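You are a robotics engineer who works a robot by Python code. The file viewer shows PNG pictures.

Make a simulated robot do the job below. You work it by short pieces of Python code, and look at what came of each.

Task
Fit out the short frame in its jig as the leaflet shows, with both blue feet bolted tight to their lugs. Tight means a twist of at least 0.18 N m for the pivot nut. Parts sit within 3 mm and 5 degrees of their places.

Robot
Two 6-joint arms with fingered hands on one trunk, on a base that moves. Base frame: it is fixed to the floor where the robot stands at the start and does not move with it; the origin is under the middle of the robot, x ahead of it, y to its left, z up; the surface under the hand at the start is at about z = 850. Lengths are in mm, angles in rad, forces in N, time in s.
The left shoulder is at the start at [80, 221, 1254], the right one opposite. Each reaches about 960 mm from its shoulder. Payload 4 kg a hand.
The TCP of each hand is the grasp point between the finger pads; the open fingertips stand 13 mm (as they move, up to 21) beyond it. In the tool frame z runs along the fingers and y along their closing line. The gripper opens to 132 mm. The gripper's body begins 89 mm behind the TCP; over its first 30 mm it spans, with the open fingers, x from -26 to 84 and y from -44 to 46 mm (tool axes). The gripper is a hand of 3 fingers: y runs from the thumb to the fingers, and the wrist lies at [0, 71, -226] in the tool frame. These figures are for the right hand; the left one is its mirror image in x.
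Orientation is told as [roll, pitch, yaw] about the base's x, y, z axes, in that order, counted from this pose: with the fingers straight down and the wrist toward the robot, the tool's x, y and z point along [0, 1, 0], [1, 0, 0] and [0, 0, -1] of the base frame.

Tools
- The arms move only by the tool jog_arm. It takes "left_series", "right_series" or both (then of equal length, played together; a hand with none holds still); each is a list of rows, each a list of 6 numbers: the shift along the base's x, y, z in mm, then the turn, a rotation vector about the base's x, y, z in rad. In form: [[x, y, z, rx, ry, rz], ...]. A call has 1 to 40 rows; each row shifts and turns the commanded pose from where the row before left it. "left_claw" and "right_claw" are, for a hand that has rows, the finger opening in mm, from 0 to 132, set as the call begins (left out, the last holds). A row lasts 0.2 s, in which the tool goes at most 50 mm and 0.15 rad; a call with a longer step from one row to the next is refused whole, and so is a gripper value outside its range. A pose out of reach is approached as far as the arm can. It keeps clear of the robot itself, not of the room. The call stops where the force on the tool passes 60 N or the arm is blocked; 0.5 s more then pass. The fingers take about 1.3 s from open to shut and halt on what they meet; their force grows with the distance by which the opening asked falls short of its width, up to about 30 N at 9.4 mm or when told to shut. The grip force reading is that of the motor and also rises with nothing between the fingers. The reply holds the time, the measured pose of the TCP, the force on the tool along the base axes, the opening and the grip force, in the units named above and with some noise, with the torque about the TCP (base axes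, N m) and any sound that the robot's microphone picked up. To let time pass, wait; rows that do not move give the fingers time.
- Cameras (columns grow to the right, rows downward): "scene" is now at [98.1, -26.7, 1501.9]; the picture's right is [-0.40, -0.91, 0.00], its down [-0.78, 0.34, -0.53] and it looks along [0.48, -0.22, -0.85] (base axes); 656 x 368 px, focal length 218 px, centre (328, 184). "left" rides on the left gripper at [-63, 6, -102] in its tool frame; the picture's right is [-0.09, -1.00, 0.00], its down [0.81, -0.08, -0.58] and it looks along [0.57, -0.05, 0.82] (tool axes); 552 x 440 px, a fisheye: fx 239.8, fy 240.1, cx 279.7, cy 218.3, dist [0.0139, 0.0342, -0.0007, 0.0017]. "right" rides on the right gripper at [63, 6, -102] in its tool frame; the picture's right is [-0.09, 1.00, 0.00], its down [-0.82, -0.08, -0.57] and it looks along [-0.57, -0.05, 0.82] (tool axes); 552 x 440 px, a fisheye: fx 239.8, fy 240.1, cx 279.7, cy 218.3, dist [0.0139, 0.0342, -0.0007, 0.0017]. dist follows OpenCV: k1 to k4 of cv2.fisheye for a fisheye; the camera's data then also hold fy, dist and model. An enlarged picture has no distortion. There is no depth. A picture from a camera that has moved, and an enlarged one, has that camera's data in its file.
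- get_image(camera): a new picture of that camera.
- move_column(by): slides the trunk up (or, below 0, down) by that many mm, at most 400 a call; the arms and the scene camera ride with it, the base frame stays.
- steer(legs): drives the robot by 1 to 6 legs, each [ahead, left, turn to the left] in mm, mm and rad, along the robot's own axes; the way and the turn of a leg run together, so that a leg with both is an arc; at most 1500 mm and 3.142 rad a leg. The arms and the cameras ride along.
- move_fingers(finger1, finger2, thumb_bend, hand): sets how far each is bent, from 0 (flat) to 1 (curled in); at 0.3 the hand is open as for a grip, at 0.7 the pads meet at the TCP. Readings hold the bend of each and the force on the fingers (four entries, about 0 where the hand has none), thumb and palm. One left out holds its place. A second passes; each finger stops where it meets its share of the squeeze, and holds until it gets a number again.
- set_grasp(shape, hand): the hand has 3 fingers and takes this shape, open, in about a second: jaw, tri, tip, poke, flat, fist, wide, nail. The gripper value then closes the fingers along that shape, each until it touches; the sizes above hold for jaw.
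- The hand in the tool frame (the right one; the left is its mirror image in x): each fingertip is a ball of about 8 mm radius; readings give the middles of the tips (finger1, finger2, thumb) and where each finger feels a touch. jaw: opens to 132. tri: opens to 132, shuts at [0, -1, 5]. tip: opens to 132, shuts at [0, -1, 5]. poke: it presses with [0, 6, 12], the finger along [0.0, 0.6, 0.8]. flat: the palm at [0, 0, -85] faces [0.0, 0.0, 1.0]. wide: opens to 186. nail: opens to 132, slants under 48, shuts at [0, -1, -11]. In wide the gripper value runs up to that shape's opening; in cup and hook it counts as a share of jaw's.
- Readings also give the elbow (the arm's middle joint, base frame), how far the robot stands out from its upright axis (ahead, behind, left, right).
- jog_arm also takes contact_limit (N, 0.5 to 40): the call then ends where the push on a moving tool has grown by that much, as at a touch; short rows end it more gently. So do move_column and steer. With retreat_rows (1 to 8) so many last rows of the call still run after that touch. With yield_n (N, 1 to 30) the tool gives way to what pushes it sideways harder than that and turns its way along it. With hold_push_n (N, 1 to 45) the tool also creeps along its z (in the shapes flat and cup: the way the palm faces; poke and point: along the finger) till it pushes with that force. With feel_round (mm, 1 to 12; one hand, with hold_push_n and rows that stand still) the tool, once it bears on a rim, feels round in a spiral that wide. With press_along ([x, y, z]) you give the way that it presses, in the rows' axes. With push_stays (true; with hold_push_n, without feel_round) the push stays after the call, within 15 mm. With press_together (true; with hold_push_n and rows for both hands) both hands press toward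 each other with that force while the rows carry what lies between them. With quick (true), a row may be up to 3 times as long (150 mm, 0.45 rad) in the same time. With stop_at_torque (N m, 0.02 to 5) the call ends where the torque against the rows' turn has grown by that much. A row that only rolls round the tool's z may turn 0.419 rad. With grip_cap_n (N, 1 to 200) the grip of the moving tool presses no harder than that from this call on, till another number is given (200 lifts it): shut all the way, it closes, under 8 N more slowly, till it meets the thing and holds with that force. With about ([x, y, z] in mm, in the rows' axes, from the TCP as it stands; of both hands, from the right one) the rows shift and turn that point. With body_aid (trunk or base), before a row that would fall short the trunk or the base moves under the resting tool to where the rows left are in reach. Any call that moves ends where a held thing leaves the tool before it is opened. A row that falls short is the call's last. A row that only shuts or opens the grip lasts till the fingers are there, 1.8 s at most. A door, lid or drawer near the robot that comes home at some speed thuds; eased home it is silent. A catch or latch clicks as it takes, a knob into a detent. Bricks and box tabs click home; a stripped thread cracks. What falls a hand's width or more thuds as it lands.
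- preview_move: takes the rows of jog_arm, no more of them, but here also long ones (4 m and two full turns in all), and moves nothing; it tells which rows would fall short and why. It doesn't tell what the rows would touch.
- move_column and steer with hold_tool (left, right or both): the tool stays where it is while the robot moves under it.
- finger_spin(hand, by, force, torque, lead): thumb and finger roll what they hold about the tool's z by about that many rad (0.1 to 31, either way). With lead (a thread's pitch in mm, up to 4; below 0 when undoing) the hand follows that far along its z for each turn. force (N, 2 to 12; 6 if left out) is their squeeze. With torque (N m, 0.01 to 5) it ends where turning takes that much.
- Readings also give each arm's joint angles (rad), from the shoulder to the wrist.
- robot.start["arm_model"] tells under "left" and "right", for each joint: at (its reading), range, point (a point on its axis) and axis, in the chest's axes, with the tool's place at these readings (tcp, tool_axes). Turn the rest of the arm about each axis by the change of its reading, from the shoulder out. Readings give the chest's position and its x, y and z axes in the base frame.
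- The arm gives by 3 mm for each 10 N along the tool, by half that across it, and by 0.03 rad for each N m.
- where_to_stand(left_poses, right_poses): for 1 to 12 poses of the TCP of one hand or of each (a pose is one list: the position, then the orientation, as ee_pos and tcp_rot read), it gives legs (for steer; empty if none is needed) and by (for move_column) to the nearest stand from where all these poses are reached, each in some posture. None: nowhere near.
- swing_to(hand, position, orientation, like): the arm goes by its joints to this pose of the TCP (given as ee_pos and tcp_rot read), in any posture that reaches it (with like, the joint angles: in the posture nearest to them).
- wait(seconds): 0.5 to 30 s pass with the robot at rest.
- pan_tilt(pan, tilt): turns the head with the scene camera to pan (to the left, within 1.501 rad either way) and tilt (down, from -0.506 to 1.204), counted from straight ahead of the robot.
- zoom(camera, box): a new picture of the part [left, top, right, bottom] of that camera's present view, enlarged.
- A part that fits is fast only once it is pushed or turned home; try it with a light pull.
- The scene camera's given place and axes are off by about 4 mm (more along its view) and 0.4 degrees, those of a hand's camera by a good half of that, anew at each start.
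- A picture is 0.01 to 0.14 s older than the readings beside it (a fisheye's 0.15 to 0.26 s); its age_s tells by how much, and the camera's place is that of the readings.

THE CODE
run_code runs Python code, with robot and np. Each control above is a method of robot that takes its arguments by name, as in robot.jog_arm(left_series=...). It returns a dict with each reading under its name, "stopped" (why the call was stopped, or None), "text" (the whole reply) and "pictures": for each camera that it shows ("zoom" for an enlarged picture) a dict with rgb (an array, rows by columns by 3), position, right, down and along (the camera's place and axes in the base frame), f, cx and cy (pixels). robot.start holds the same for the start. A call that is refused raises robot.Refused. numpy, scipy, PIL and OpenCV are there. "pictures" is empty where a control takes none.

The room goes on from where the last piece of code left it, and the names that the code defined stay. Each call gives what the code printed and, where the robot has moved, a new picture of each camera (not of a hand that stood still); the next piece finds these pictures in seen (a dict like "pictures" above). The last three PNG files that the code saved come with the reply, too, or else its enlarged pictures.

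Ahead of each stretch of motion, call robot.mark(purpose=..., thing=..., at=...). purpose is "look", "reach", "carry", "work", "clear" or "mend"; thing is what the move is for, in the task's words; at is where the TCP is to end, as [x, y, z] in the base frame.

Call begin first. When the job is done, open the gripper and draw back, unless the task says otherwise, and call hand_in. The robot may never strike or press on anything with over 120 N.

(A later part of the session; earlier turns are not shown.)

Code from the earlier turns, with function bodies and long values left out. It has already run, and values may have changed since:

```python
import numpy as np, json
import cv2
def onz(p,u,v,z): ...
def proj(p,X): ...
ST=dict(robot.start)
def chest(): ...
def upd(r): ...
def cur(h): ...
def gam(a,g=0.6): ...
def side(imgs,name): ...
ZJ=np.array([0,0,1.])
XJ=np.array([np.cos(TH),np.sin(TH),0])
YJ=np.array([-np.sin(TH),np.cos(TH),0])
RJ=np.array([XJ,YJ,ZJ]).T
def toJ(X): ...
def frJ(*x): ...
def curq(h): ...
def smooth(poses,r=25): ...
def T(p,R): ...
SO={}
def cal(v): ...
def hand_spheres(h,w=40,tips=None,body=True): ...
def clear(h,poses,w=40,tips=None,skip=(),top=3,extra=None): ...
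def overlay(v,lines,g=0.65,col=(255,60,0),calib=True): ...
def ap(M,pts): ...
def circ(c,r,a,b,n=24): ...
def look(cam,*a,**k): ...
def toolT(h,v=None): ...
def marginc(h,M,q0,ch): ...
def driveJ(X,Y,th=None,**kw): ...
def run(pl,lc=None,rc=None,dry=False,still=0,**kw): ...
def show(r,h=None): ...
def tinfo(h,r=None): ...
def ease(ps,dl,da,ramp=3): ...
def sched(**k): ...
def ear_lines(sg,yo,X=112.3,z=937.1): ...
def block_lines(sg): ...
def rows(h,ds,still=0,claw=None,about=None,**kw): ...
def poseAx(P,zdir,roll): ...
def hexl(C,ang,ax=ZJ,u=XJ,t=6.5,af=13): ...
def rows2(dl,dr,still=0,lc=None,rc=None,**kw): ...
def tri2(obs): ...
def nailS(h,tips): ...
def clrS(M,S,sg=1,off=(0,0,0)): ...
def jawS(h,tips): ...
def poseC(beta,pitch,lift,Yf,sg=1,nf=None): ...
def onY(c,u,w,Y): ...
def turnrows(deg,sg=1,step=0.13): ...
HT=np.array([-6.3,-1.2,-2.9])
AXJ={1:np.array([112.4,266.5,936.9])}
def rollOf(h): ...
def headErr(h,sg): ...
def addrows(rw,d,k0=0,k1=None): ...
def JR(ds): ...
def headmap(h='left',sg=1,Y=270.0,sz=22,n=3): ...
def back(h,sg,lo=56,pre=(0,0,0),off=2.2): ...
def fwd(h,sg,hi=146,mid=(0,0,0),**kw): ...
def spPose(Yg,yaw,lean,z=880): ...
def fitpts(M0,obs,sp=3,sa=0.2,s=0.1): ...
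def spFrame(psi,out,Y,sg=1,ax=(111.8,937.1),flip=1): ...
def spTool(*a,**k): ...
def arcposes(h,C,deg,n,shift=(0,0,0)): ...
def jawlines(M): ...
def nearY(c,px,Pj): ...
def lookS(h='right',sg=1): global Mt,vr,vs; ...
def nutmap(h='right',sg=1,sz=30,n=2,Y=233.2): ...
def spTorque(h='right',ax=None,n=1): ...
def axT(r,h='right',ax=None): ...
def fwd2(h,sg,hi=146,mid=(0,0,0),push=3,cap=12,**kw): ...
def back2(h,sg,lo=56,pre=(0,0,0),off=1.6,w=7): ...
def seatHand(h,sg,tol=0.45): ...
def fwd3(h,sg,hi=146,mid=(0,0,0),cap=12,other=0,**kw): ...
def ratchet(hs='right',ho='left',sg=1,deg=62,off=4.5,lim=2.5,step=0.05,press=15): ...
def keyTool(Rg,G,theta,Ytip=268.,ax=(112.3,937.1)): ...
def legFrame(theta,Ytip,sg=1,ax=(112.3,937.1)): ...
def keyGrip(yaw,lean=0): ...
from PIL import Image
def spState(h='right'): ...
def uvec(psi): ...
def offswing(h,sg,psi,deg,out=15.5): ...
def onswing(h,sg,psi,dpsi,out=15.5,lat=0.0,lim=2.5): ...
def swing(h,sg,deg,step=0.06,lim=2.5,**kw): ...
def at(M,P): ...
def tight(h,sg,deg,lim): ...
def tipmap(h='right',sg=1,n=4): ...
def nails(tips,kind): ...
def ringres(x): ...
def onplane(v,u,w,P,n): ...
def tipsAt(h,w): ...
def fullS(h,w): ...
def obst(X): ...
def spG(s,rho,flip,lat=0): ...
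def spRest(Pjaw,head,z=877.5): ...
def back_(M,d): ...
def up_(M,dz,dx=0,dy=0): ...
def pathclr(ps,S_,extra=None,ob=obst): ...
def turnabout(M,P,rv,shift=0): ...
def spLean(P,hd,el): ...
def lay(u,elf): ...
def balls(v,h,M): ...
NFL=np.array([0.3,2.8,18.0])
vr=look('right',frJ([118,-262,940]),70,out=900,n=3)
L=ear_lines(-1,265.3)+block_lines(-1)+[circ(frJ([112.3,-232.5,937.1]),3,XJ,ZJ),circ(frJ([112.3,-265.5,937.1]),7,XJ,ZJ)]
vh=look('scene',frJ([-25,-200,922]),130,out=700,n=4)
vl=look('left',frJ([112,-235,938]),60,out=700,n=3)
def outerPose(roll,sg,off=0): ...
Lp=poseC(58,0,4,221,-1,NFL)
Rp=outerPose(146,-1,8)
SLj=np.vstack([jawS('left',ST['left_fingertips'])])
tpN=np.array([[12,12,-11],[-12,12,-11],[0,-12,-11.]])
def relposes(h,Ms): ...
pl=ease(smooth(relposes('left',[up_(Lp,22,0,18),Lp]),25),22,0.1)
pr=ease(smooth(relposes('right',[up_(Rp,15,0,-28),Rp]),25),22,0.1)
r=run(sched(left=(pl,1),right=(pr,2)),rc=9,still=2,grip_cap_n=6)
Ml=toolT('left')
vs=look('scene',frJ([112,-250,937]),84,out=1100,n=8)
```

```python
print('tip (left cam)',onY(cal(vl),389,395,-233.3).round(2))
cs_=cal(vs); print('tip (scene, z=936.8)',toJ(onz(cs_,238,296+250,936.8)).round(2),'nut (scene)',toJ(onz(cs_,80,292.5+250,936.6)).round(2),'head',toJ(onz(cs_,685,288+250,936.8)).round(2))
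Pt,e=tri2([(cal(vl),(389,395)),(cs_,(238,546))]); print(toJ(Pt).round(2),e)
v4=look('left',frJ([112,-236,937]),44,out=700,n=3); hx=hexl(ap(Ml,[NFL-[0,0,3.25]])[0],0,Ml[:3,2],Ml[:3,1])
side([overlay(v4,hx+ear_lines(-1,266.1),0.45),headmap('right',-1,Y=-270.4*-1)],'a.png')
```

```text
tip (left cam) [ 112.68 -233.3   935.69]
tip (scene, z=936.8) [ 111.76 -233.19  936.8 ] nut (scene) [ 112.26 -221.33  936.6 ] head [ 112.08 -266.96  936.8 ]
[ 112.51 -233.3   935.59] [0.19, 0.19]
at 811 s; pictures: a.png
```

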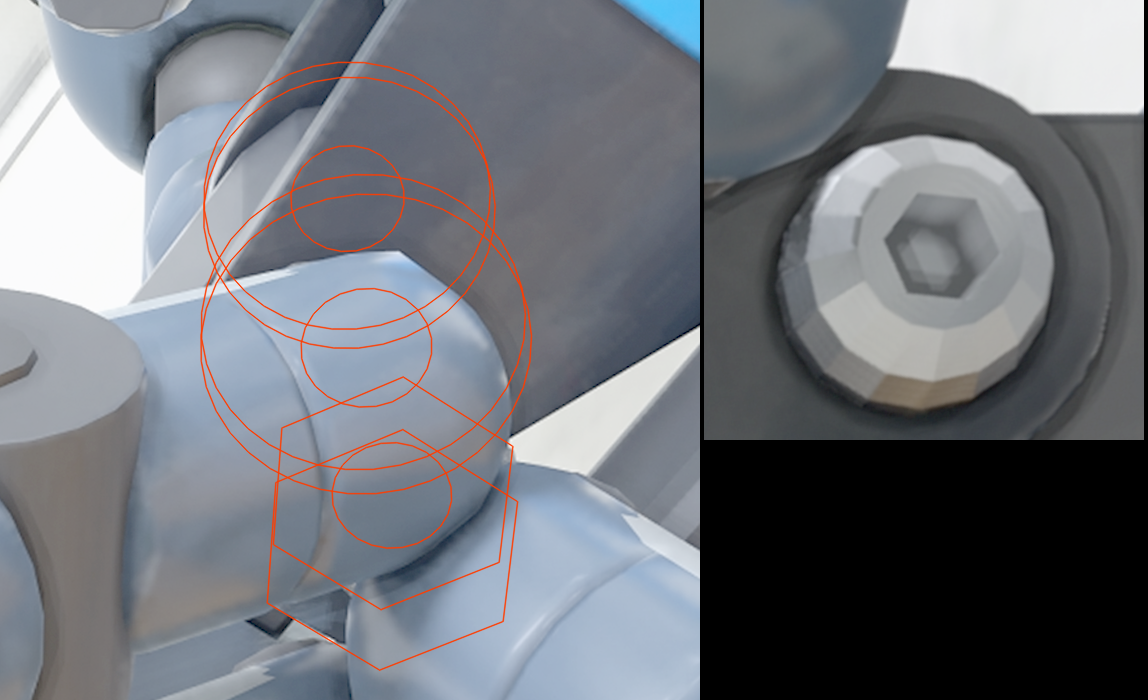

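```python
AXJ[-1]=np.array([112.9,-267.5,936.0]); TIP=np.array([112.55,-233.3,935.75])
e=headErr('right',-1); dn=TIP+[0,2,0]-toJ(ap(toolT('left'),[NFL])[0]); print(e,dn)
r=rows2([tuple(dn/3)]*3,[tuple((e-[0,0.6,0])/3)]*3,still=2)
Ml=toolT('left'); print('nut front',toJ(ap(Ml,[NFL])[0]).round(2),'head err',headErr('right',-1).round(1))
vs=look('scene',frJ([112,-250,937]),70,out=1100,n=8); side([gam(vs['rgb'],0.55)[250:850],headmap('right',-1,Y=270.4,sz=30)],'a.png')
```

```text
[ 0.87  9.38 -0.74] [  0.24 -10.28  -0.84]
t=812.0 stop=None
 left J[111.2, -212.9, 934.1] F(J)[0.8, 1.0, 0.2] T(J)[0.01, 0.01, -0.01] w 0.0 gf 5.8 q [-0.1, 0.19, 1.15, 0.86, -1.72, -1.27]
 right J[116.1, -264.1, 943.2] F(J)[-0.1, 0.1, -0.2] T(J)[0.03, -0.01, 0.03] w 9.3 gf 0.0 q [0.28, -0.03, 1.34, -1.87, 1.19, 0.34]
nut front [ 112.17 -230.97  935.03] head err [-1.1 -0.7 -0.8]
at 812 s; pictures: scene, right, left, a.png
```

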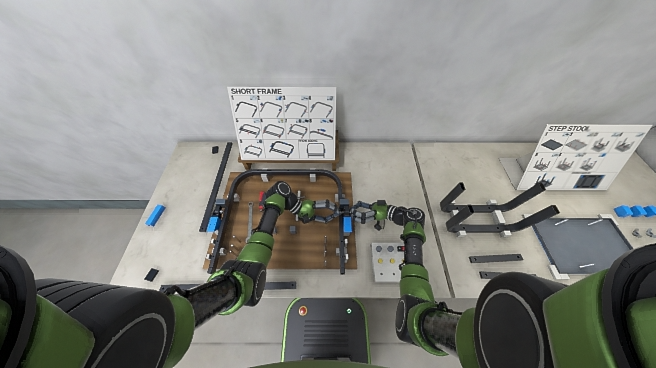

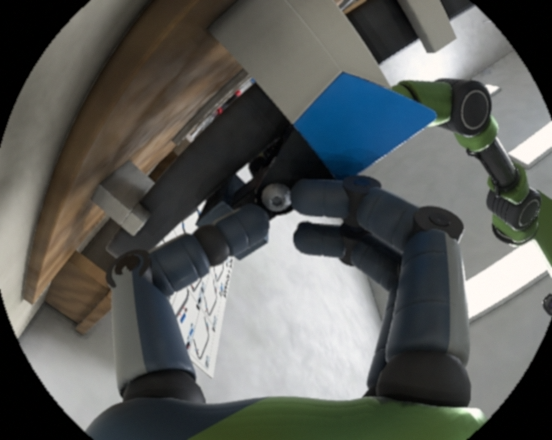

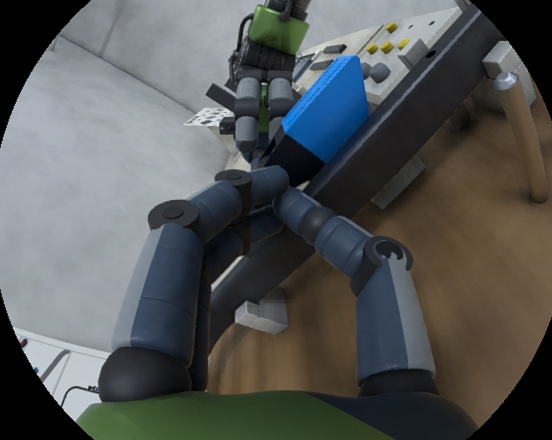

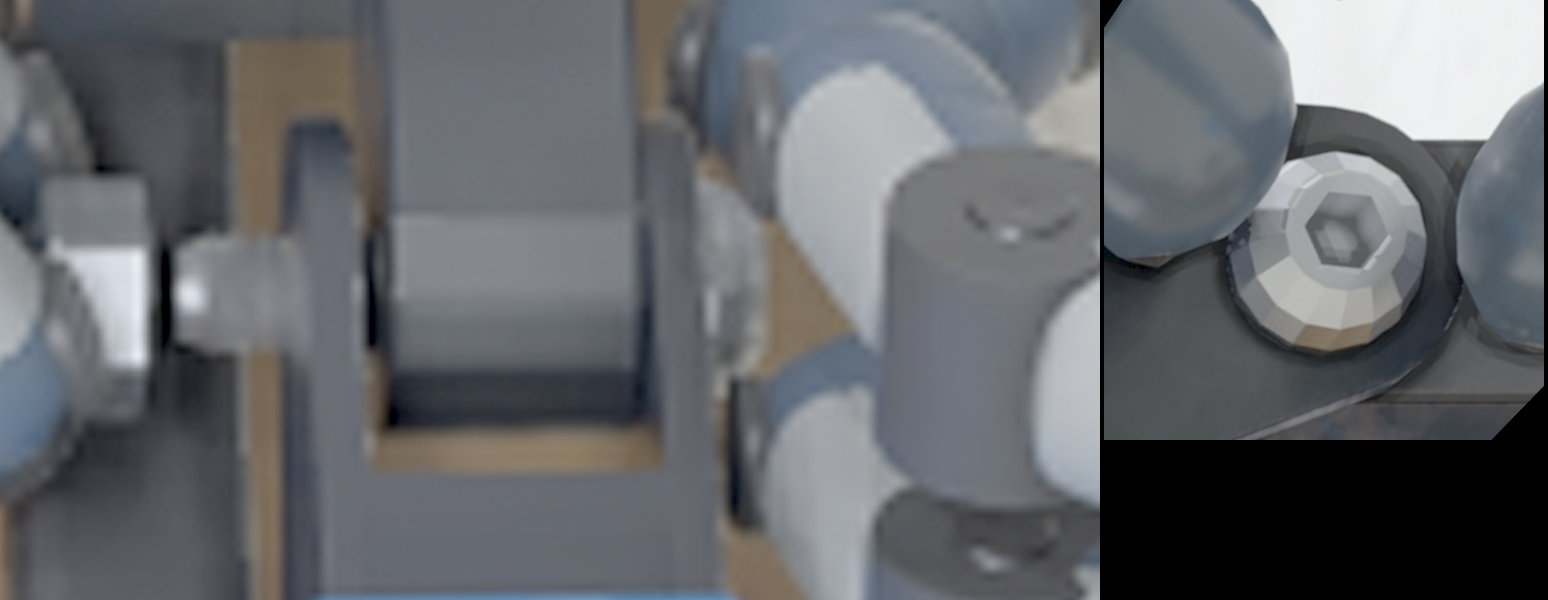

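```python
robot.mark(purpose='work',thing='right pivot nut: start it on the bolt and run it down',at=poseC(58,0,4,240,-1,NFL)[:3,3].round().tolist())
r=rows2([(0.3,-0.6,0.55),(0,-1.0,0),(0,-1.0,0),(0,-0.8,0)],[(-0.8,-0.3,-0.5)]+[(0,0,0)]*3,still=2); tinfo('left',r)
def stat(sz=70,n=6):
    Ml=toolT('left'); print('nut front',toJ(ap(Ml,[NFL])[0]).round(2),'head err',headErr('right',-1).round(1))
    vs=look('scene',frJ([112,-250,937]),sz,out=1100,n=n); return [gam(vs['rgb'],0.55)[330:770],headmap('right',-1,Y=270.4,sz=30)]
side(stat(),'a.png')
```

```text
t=813.3 stop=None
 left J[112.3, -216.3, 936.3] F(J)[0.7, 0.5, -0.1] T(J)[0.0, -0.01, 0.01] w 0.0 gf 5.8 q [-0.11, 0.2, 1.15, 0.87, -1.72, -1.26]
 right J[115.1, -265.1, 943.7] F(J)[0.2, -0.5, -0.3] T(J)[0.01, 0.01, 0.01] w 9.3 gf 0.2 q [0.29, -0.04, 1.34, -1.87, 1.19, 0.33]
  tipsJ [[105.2, -221.4, 947.9], [125.6, -221.5, 934.0], [110.3, -218.9, 932.4]] TCP [ 112.5 -216.2  936.1]
   ['left_touch: [[-7.9, 2.4, 9.3], [7.0, 2.2, 9.5], -]'] tips [[-12.4, 6.5, 4.7], [12.3, 5.5, 4.9], [0.1, -4.1, 3.0]] F [1.6, 1.8, 0.1, 0.0, 0.0, 0.0]
nut front [ 113.57 -234.37  937.23] head err [ 0.5  0.1 -1.3]
at 813 s; pictures: scene, left, a.png
```

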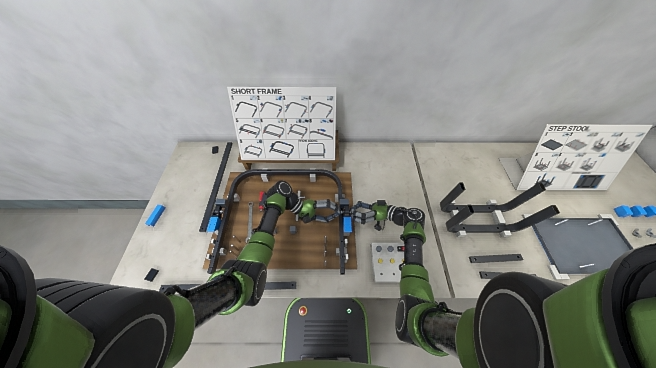

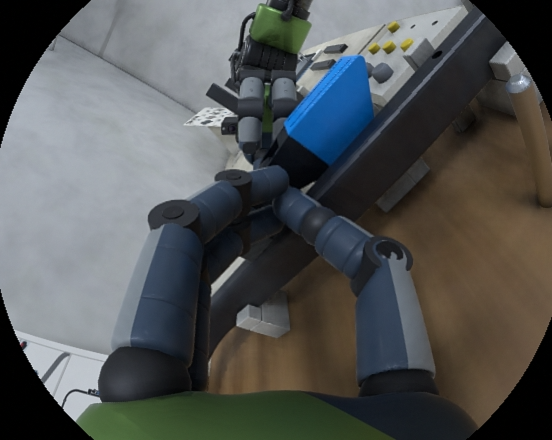

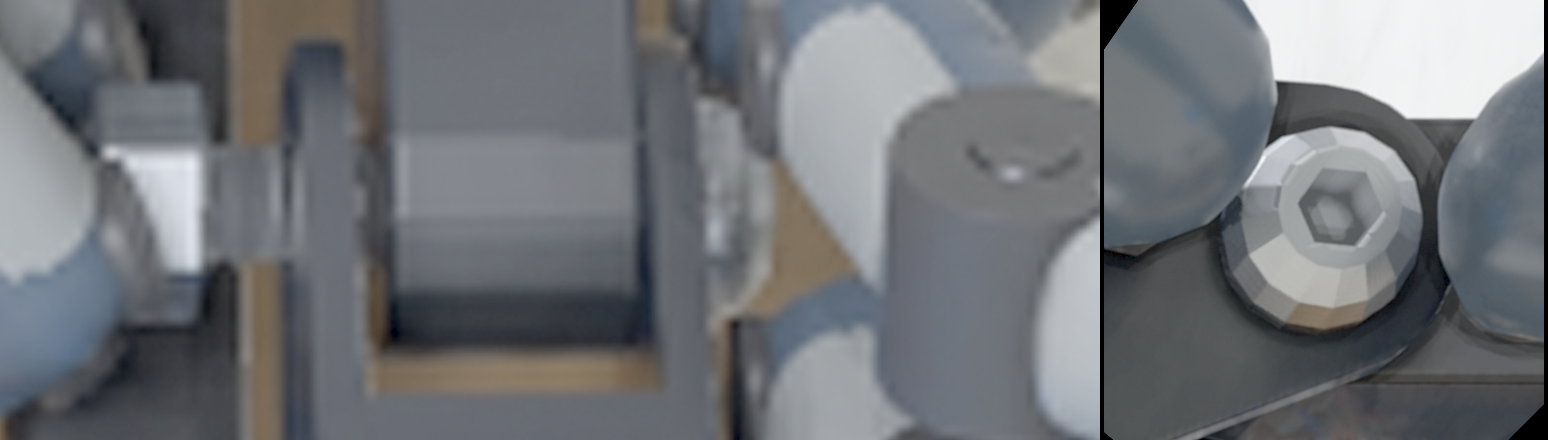

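```python
AXJ[-1]=np.array([112.8,-267.7,936.4])
r=rows('left',[(0,-1.1,0)],still=1); s0=stat()
r=fwd3('right',-1,hi=57,cap=12,yield_n=1.5); s1=stat()
Image.fromarray(np.vstack([np.hstack(s0),np.hstack(s1)])).save('a.png')
```

```text
t=813.8 stop=None
 left J[112.9, -217.3, 934.9] F(J)[1.1, -0.5, 0.4] T(J)[0.01, -0.01, -0.01] w 0.0 gf 6.1 q [-0.11, 0.2, 1.15, 0.87, -1.72, -1.26]
nut front [ 113.65 -235.42  935.75] head err [ 0.4 -0.1 -0.9]
t 817.9 stop None err [0.5 0.2 0.4] end [0.6 0.7 1.1] roll 57 F [0.6 0.2 0.2] T 0.00 fing [6.6 0.  4.8] thumb y -7.1| other F [ 0.5  0.2 -0.1]
nut front [ 113.67 -235.63  935.93] head err [0.6 0.7 1.1]
at 818 s; pictures: scene, right, a.png
```

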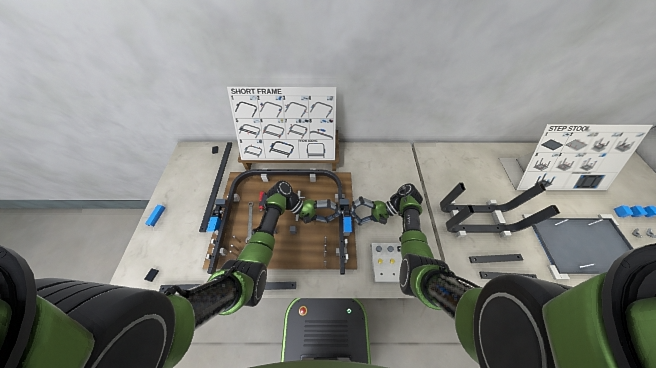

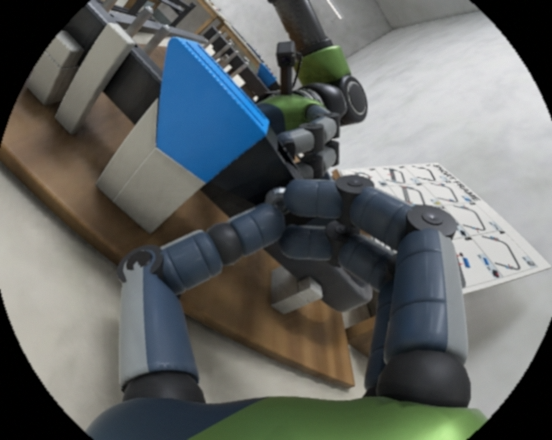

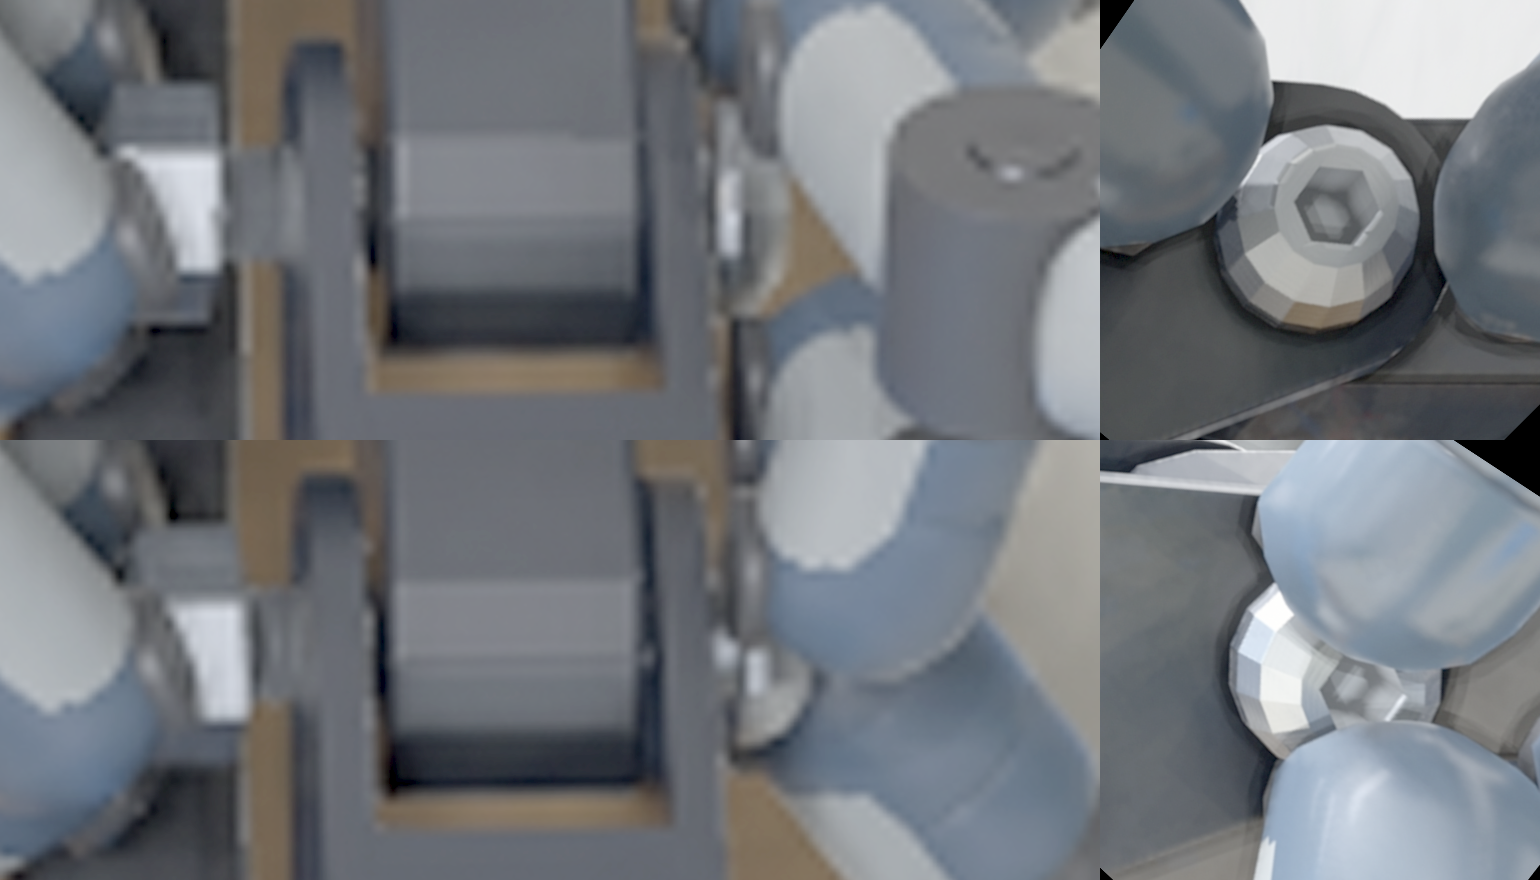

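```python
def stroke(h='right',sg=-1,lo=146,hi=57,follow=0.0,pre=(0,0,0),mid=(0,0,0),off=1.6,w=8,cap=12):
    o='left' if h=='right' else 'right'; hp=ap(T(*cur(h)),[HT*[sg,1,1]])[0]
    tr=addrows(turnrows(lo-rollOf(h),1,0.28),pre); tr=addrows(tr,(0,-sg*off,0),len(tr)-1)
    rw=[(0,sg*off*0.5,0,0,0,0)]*2+tr+[(0,0,0,0,0,0)]
    upd(robot.jog_arm(**{h+'_series':JR(rw),h+'_claw':w},about=(hp-cur(h)[0]).round(2).tolist(),quick=True))
    if follow: upd(robot.jog_arm(**{o+'_series':JR([(0,sg*follow,0)])}))
    e0=headErr(h,sg); a=stat2(sg)
    if abs(e0[1])>0.6 or np.hypot(e0[0],e0[2])>1.3: upd(robot.jog_arm(**{h+'_series':JR([tuple(np.clip(e0,-3,3)*[0.7,0.9,0.7])])}))
    e1=headErr(h,sg); hp=ap(T(*cur(h)),[HT*[sg,1,1]])[0]
    r=robot.jog_arm(**{h+'_series':JR([(0,0,0,0,0,0)]*2+addrows(turnrows(hi-rollOf(h),1,0.145),mid)),h+'_claw':0},about=(hp-cur(h)[0]).round(2).tolist(),grip_cap_n=cap,yield_n=1.5); upd(r)
    print('t %.1f %s e0 %s e1 %s end %s F %s fing %s thumb y %.1f| other F %s %s'%(r['time_s'],r['stopped'],e0.round(1),e1.round(1),headErr(h,sg).round(1),(RJ.T@r[h+'_contact_force']).round(1),np.array(r[h+'_finger forces'])[[0,1,4]],r[h+'_fingertips'][2][1],(RJ.T@r[o+'_contact_force']).round(1),np.array(r[o+'_finger forces'])[[0,1,4]]))
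    return np.hstack([a,stat2(sg)])
def stat2(sg=-1):
    vs=look('scene',frJ([112,sg*250,937]),60,out=660,n=4); hm=headmap('right' if sg<0 else 'left',sg,Y=271.5,sz=22,n=1)
    return np.hstack([gam(vs['rgb'],0.55)[220:440],cv2.resize(hm,(220,220),interpolation=cv2.INTER_AREA)])
r=rows2([(0,-0.7,0)],[(0,0.6,0)])
ims=[np.hstack([stat2()*0,stat2()])]
for k in range(2): ims.append(stroke(pre=(0,0,-1.5),mid=(0,0.3,1.0)))
Image.fromarray(np.vstack(ims)).save('a.png')
```

```text
t=818.7 stop=None
 left J[113.0, -217.7, 934.8] F(J)[0.4, 3.0, 0.4] T(J)[-0.01, -0.01, 0.0] w 0.0 gf 4.4 q [-0.11, 0.19, 1.15, 0.87, -1.72, -1.26]
 right J[117.9, -264.7, 933.0] F(J)[-0.2, -1.4, 1.5] T(J)[0.02, -0.03, 0.01] w 0.1 gf 5.1 q [0.22, 0.24, 1.04, -2.35, 1.9, 1.64]
t 826.9 None e0 [ 0.5 -1.4  1.8] e1 [ 0.2 -0.8  0.3] end [ 0.2  0.4 -1.7] F [ 0.4 -2.  -0.6] fing [6.  0.  4.7] thumb y -8.6| other F [-0.8  0.7  0.7] [2.5 2.3 4.4]
t 833.9 None e0 [ 0.2 -0.8  1.3] e1 [-0.1  0.2  0.3] end [-0.5  1.  -1.3] F [0.2 1.  0.3] fing [6.7 0.  5.6] thumb y -8.5| other F [ 0.4 -0.5  1.5] [3.1 3.7 5.2]
at 834 s; pictures: scene, a.png
```

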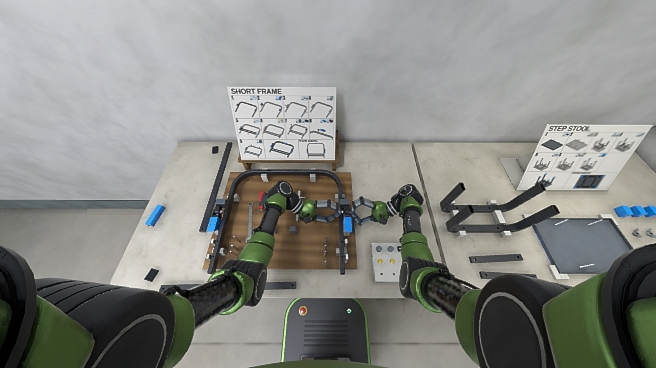

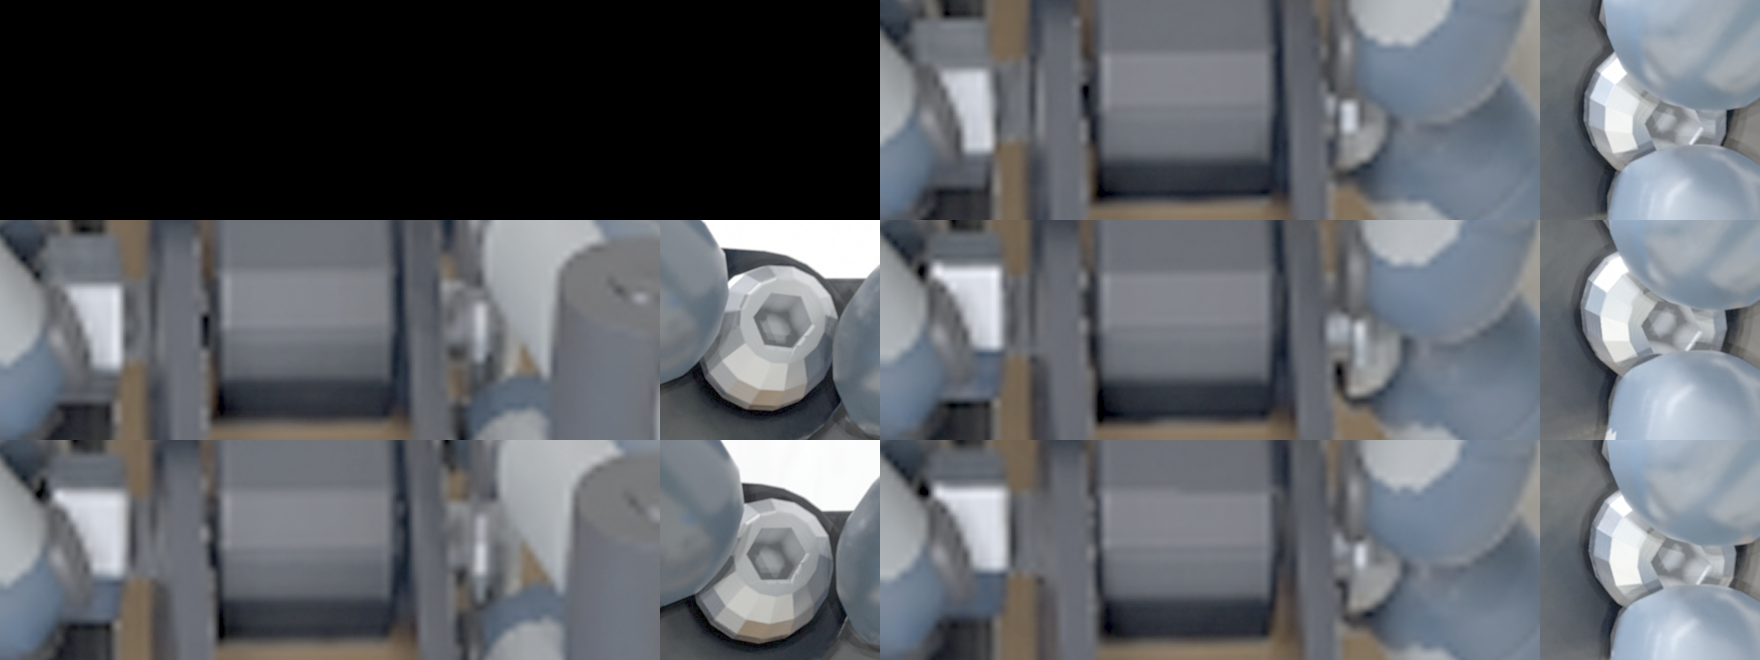

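```python
def gapimg(n=10):
    v=look('scene',frJ([112.6,-254,936.5]),50,out=1500,n=n); c=cal(v); im=gam(v['rgb'],0.6)[450:1050].copy()
    for Y in range(-230,-280,-2):
        u,w=proj(c,frJ([112.6,Y,936.5])); cv2.line(im,(int(u),575),(int(u),599),(255,0,0),1); cv2.putText(im,str(-Y),(int(u)-16,570),0,0.5,(255,255,0),1)
    return im
side([gapimg()],'a.png'); tinfo('left')
```

```text
tipsJ [[104.9, -224.2, 947.2], [123.8, -224.9, 933.0], [109.5, -222.2, 930.7]] TCP [ 112.1 -219.1  935.4]
   ['left_touch: [[-7.6, 4.2, 11.6], [7.8, 2.1, 10.6], [2.2, -5.5, 7.3]]'] tips [[-12.4, 6.5, 4.7], [11.2, 4.6, 5.5], [0.3, -5.1, 3.5]] F [3.1, 3.7, 0.1, 0.1, 5.2, 0.0]
at 834 s; pictures: a.png
```

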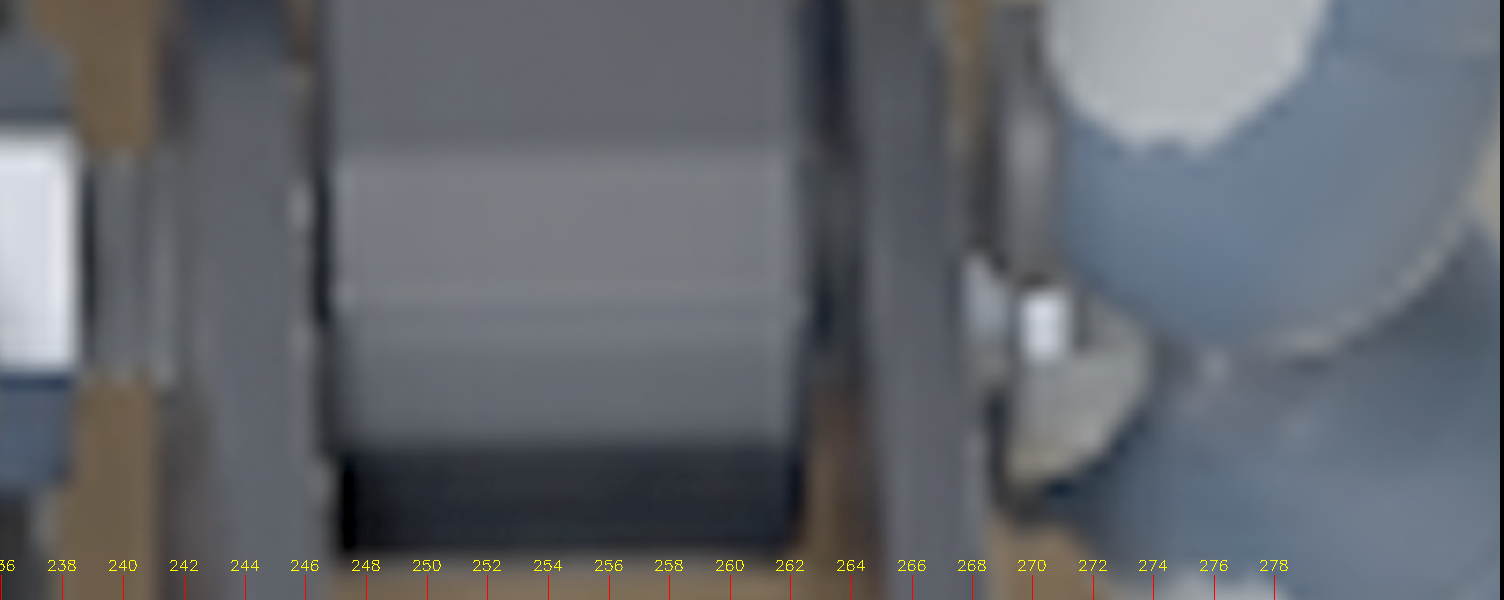

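```python
for rl in(160,175,185): 
    M=outerPose(rl,-1); W=ap(M,hand_spheres('right',9)[42:,:3]); print(rl,marginc('right',M,curq('right'),chest()),(W[:,2]-hand_spheres('right',9)[42:,3]).round(),clrS(M,nailS('right',tpN),-1)[0].round(1))
def stroke(h='right',sg=-1,lo=183,hi=57,follow=0.0,pre=(0,0,0),mid=(0,0,0),off=1.6,w=8,cap=13,pics=True):
    o='left' if h=='right' else 'right'; hp=ap(T(*cur(h)),[HT*[sg,1,1]])[0]
    tr=addrows(turnrows(lo-rollOf(h),1,0.33),pre); tr=addrows(tr,(0,-sg*off,0),len(tr)-1)
    rw=[(0,sg*off*0.5,0,0,0,0)]*2+tr+[(0,0,0,0,0,0)]; a={h+'_series':JR(rw),h+'_claw':w}
    if follow: a[o+'_series']=JR([(0,0,0)]*3+[(0,sg*follow,0)]+[(0,0,0)]*(len(rw)-4))
    r=robot.jog_arm(**a,about=(hp-cur(h)[0]).round(2).tolist(),quick=True); upd(r); assert not r['stopped'],r['stopped']
    e0=headErr(h,sg); a=stat2(sg) if pics else None
    if abs(e0[1])>0.6 or np.hypot(e0[0],e0[2])>1.3: upd(robot.jog_arm(**{h+'_series':JR([tuple(np.clip(e0,-3,3)*[0.7,0.9,0.7])])}))
    e1=headErr(h,sg); hp=ap(T(*cur(h)),[HT*[sg,1,1]])[0]
    r=robot.jog_arm(**{h+'_series':JR([(0,0,0,0,0,0)]*2+addrows(turnrows(hi-rollOf(h),1,0.148),mid)),h+'_claw':0},about=(hp-cur(h)[0]).round(2).tolist(),grip_cap_n=cap,yield_n=1.5); upd(r)
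    print('t %.1f %s e0 %s e1 %s end %s F %s fing %s thumb y %.1f| other F %s %s'%(r['time_s'],r['stopped'],e0.round(1),e1.round(1),headErr(h,sg).round(1),(RJ.T@r[h+'_contact_force']).round(1),np.array(r[h+'_finger forces'])[[0,1,4]],r[h+'_fingertips'][2][1],(RJ.T@r[o+'_contact_force']).round(1),np.array(r[o+'_finger forces'])[[0,1,4]]))
    return np.hstack([a,stat2(sg)]) if pics else None
```

```text
160 (0.42, [0.29, -0.04, 0.0, 1.29, -1.68, 1.15, 0.02]) [908. 908. 916. 916. 924. 924. 878. 863. 903. 913. 909.] [0.5 4.9 0.3]
175 (0.43, [0.3, -0.03, 0.0, 1.22, -1.48, 1.18, -0.31]) [914. 914. 916. 916. 918. 918. 874. 858. 899. 902. 891.] [0.5 2.8 0.3]
185 (0.45, [0.3, -0.01, 0.0, 1.16, -1.35, 1.23, -0.53]) [917. 917. 916. 916. 913. 913. 873. 856. 896. 894. 878.] [0.5 1.4 0.2]
at 834 s; pictures: none, as the robot has not moved
```

```python
ims=[stroke(lo=180,pre=(0,-0.8,0),follow=0.0),stroke(lo=180,pre=(0,-0.8,0),follow=0.7)]
side([np.vstack(ims)],'a.png'); side([gapimg()],'b.png')
```

```text
t 842.2 None e0 [ 0.2  1.2 -1.1] e1 [ 0.4  0.2 -0.7] end [ 0.9 -0.2 -0.2] F [-0.2  2.  -1.2] fing [6.8 0.1 5.6] thumb y -7.3| other F [-0.2 -0.5  0.8] [3.3 4.4 6. ]
t 850.1 None e0 [ 0.2  0.3 -0.8] e1 [ 0.2  0.3 -0.8] end [ 0.1  0.2 -1.1] F [0.6 1.  0.1] fing [7.9 0.  7. ] thumb y -8.1| other F [-0.5  0.4  1. ] [3.8 3.7 5.9]
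at 850 s; pictures: scene, a.png, b.png
```

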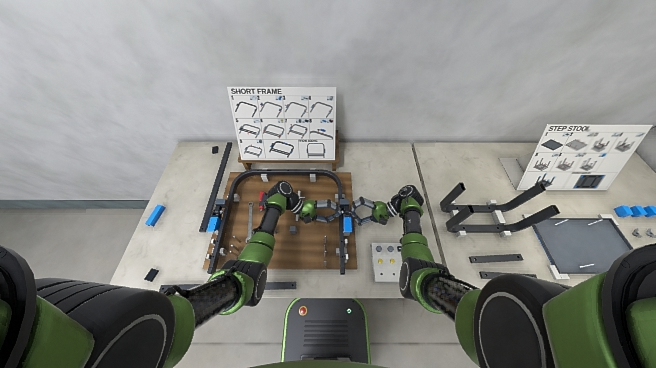

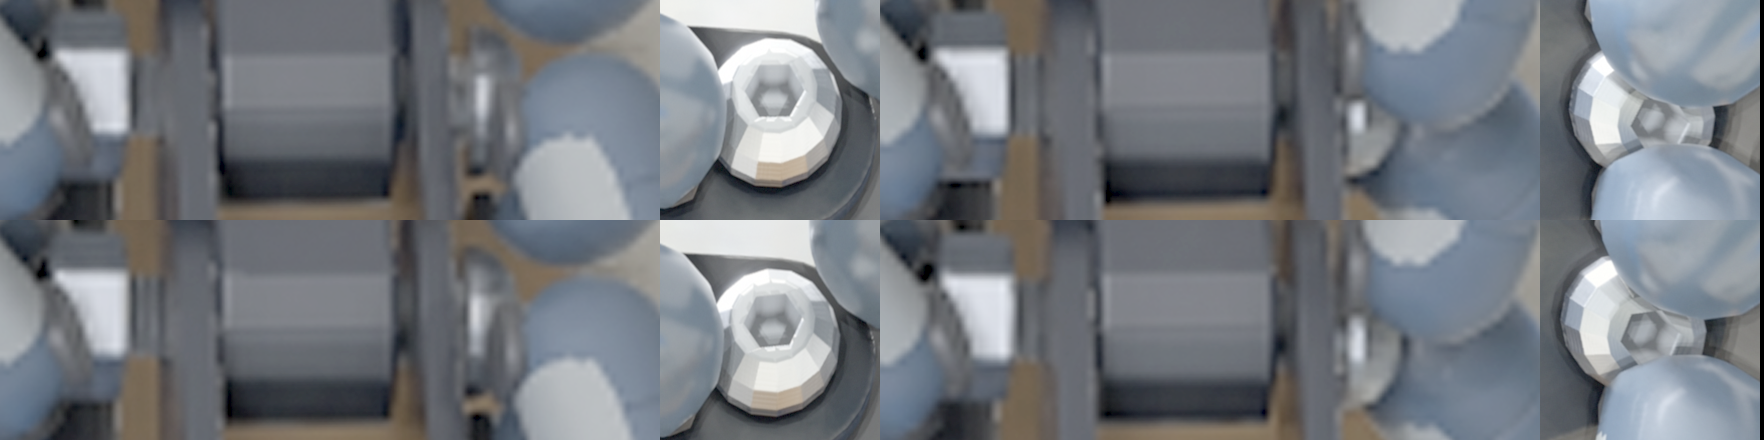

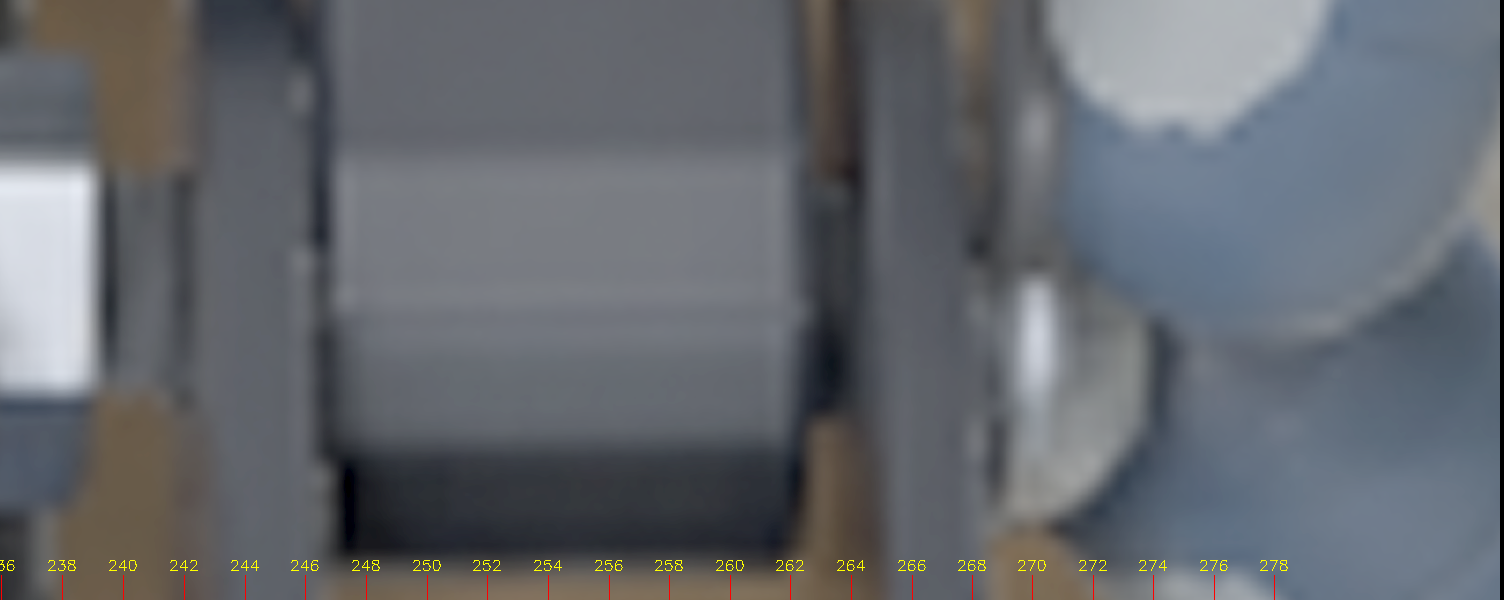

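```python
ims=[]
for k in range(4):
    ims.append(stroke(lo=180,pre=(0,-0.4,-0.3),follow=0.8 if k%2 else 0))
    ff=np.array(ST['right_finger forces'])
    if ff[4]<2 or ST['stopped']: break
side([np.vstack(ims)],'a.png'); side([gapimg()],'b.png')
```

```text
t 858.3 None e0 [ 0.1  1.1 -0.5] e1 [ 0.3 -0.4 -0. ] end [ 0.6  1.  -0.5] F [ 0.8 -0.9  1.8] fing [7.1 0.  3.4] thumb y -9.5| other F [0.7 0.4 0.1] [0.  0.1 0. ]
t 865.4 stopped in row 10 (right hand): the arm was blocked (hand on something outside); the commanded pose is now the measured one e0 [-0.6  0.3 -1.5] e1 [0.2 0.2 0.6] end [0.5 2.5 0. ] F [ 0.9 -0.8 -0.3] fing [5.5 0.  5.9] thumb y -8.2| other F [ 0.8  1.3 -0.4] [0.  0.1 0. ]
at 865 s; pictures: scene, right, a.png, b.png
```

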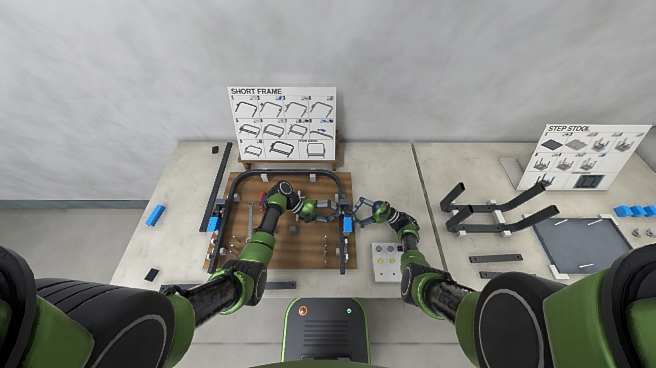

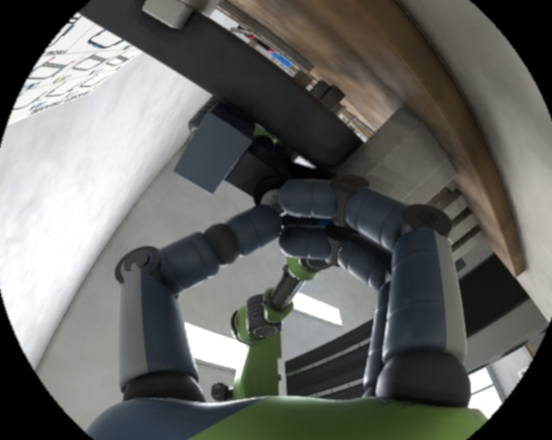

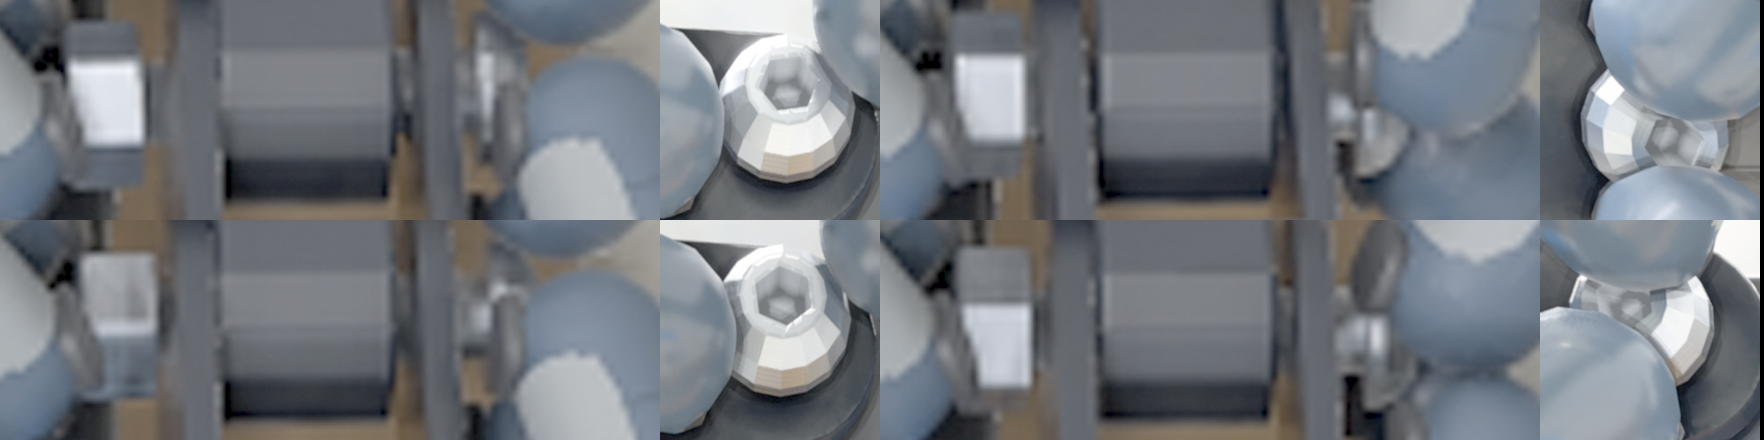

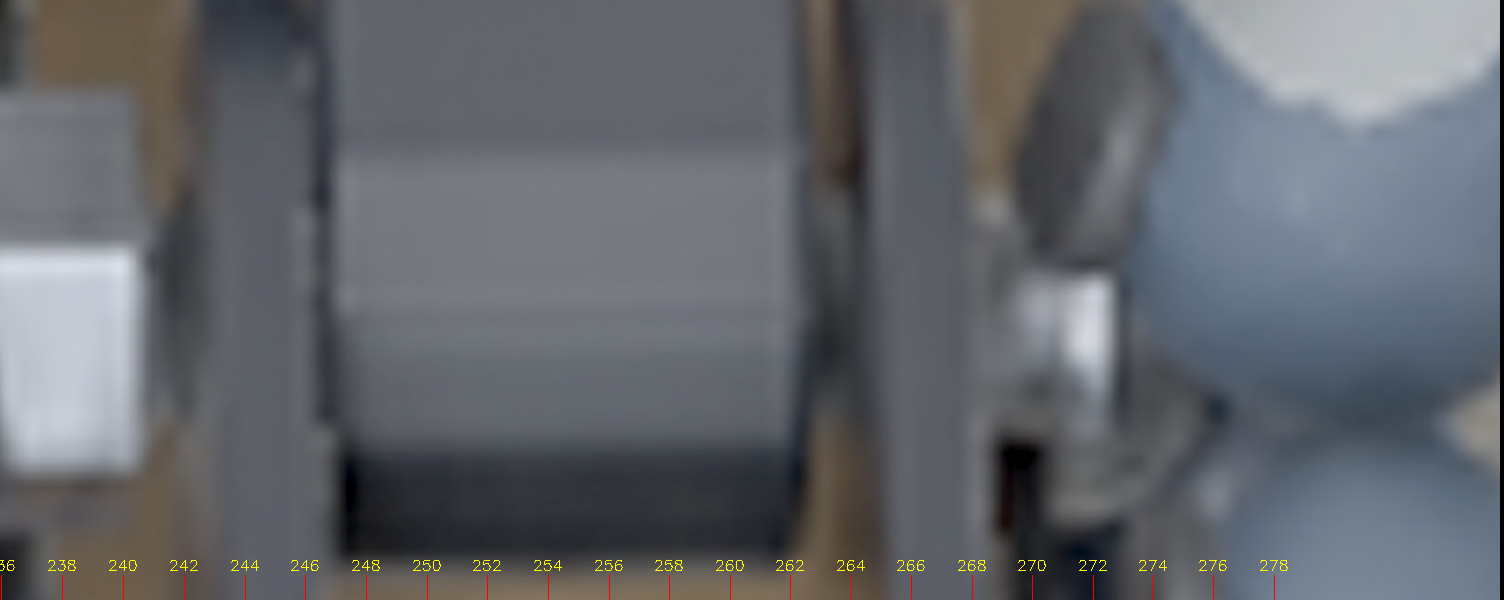

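```python
print('roll',rollOf('right')); show(robot.wait(seconds=0.5)); tinfo('right'); tinfo('left')
Mr=toolT('right'); print((RJ.T@Mr[:3,:3]).round(3), 'cam',toJ(ap(Mr,[[63,6,-102],[84,6,-104],[84,20,-119],[84,-8,-89]])[0]).round(1),ap(Mr,[[84,6,-104],[84,20,-119],[84,-8,-89],[0,71,-226]])[:,2].round(1))
a=look('scene',frJ([90,-380,920]),330,out=900,n=4); b=look('left',frJ([100,-340,900]),300,out=700,n=2); side([gam(a['rgb']),gam(b['rgb'])],'a.png')
```

```text
roll -135.7978546388016
t=866.0 stop=None
 left J[111.9, -220.4, 936.8] F(J)[0.7, 0.5, 0.1] T(J)[0.01, 0.0, 0.0] w 0.0 gf 3.2 q [-0.11, 0.2, 1.15, 0.87, -1.72, -1.25]
 right J[106.6, -267.1, 940.8] F(J)[1.3, -1.2, 0.5] T(J)[0.0, -0.02, 0.0] w 0.3 gf 4.9 q [0.29, 0.18, 0.76, -1.07, 1.7, -1.29]
  >> the right wrist leant on something, up to 7 N | stops so far: 1
  tipsJ [[110.6, -277.2, 926.5], [94.8, -280.6, 944.1], [113.6, -279.3, 945.5]] TCP [ 106.8 -267.6  940.2]
   ['right_touch: [[8.3, 4.2, -4.5], -, [2.6, -5.3, -7.4]]'] tips [[12.0, 7.2, -9.9], [-11.7, 6.3, -12.3], [0.4, -8.2, -12.0]] F [5.3, 0.1, 0.0, 0.0, 5.3, 0.1]
  tipsJ [[104.5, -225.8, 946.0], [124.5, -226.4, 933.3], [110.5, -223.5, 934.2]] TCP [ 112.7 -219.9  936.4]
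   [] tips [[-12.1, 4.2, 5.6], [11.6, 4.1, 6.3], [-0.7, -2.7, 3.8]] F [0.0, 0.0, 0.0, 0.0, 0.0, 0.0]
[[ 0.7  -0.72 -0.05]
 [ 0.04 -0.03  1.  ]
 [-0.72 -0.7   0.01]] cam [ 151.9 -366.8  889.9] [874.8 864.9 884.7 888.4]
at 866 s; pictures: scene, a.png
```

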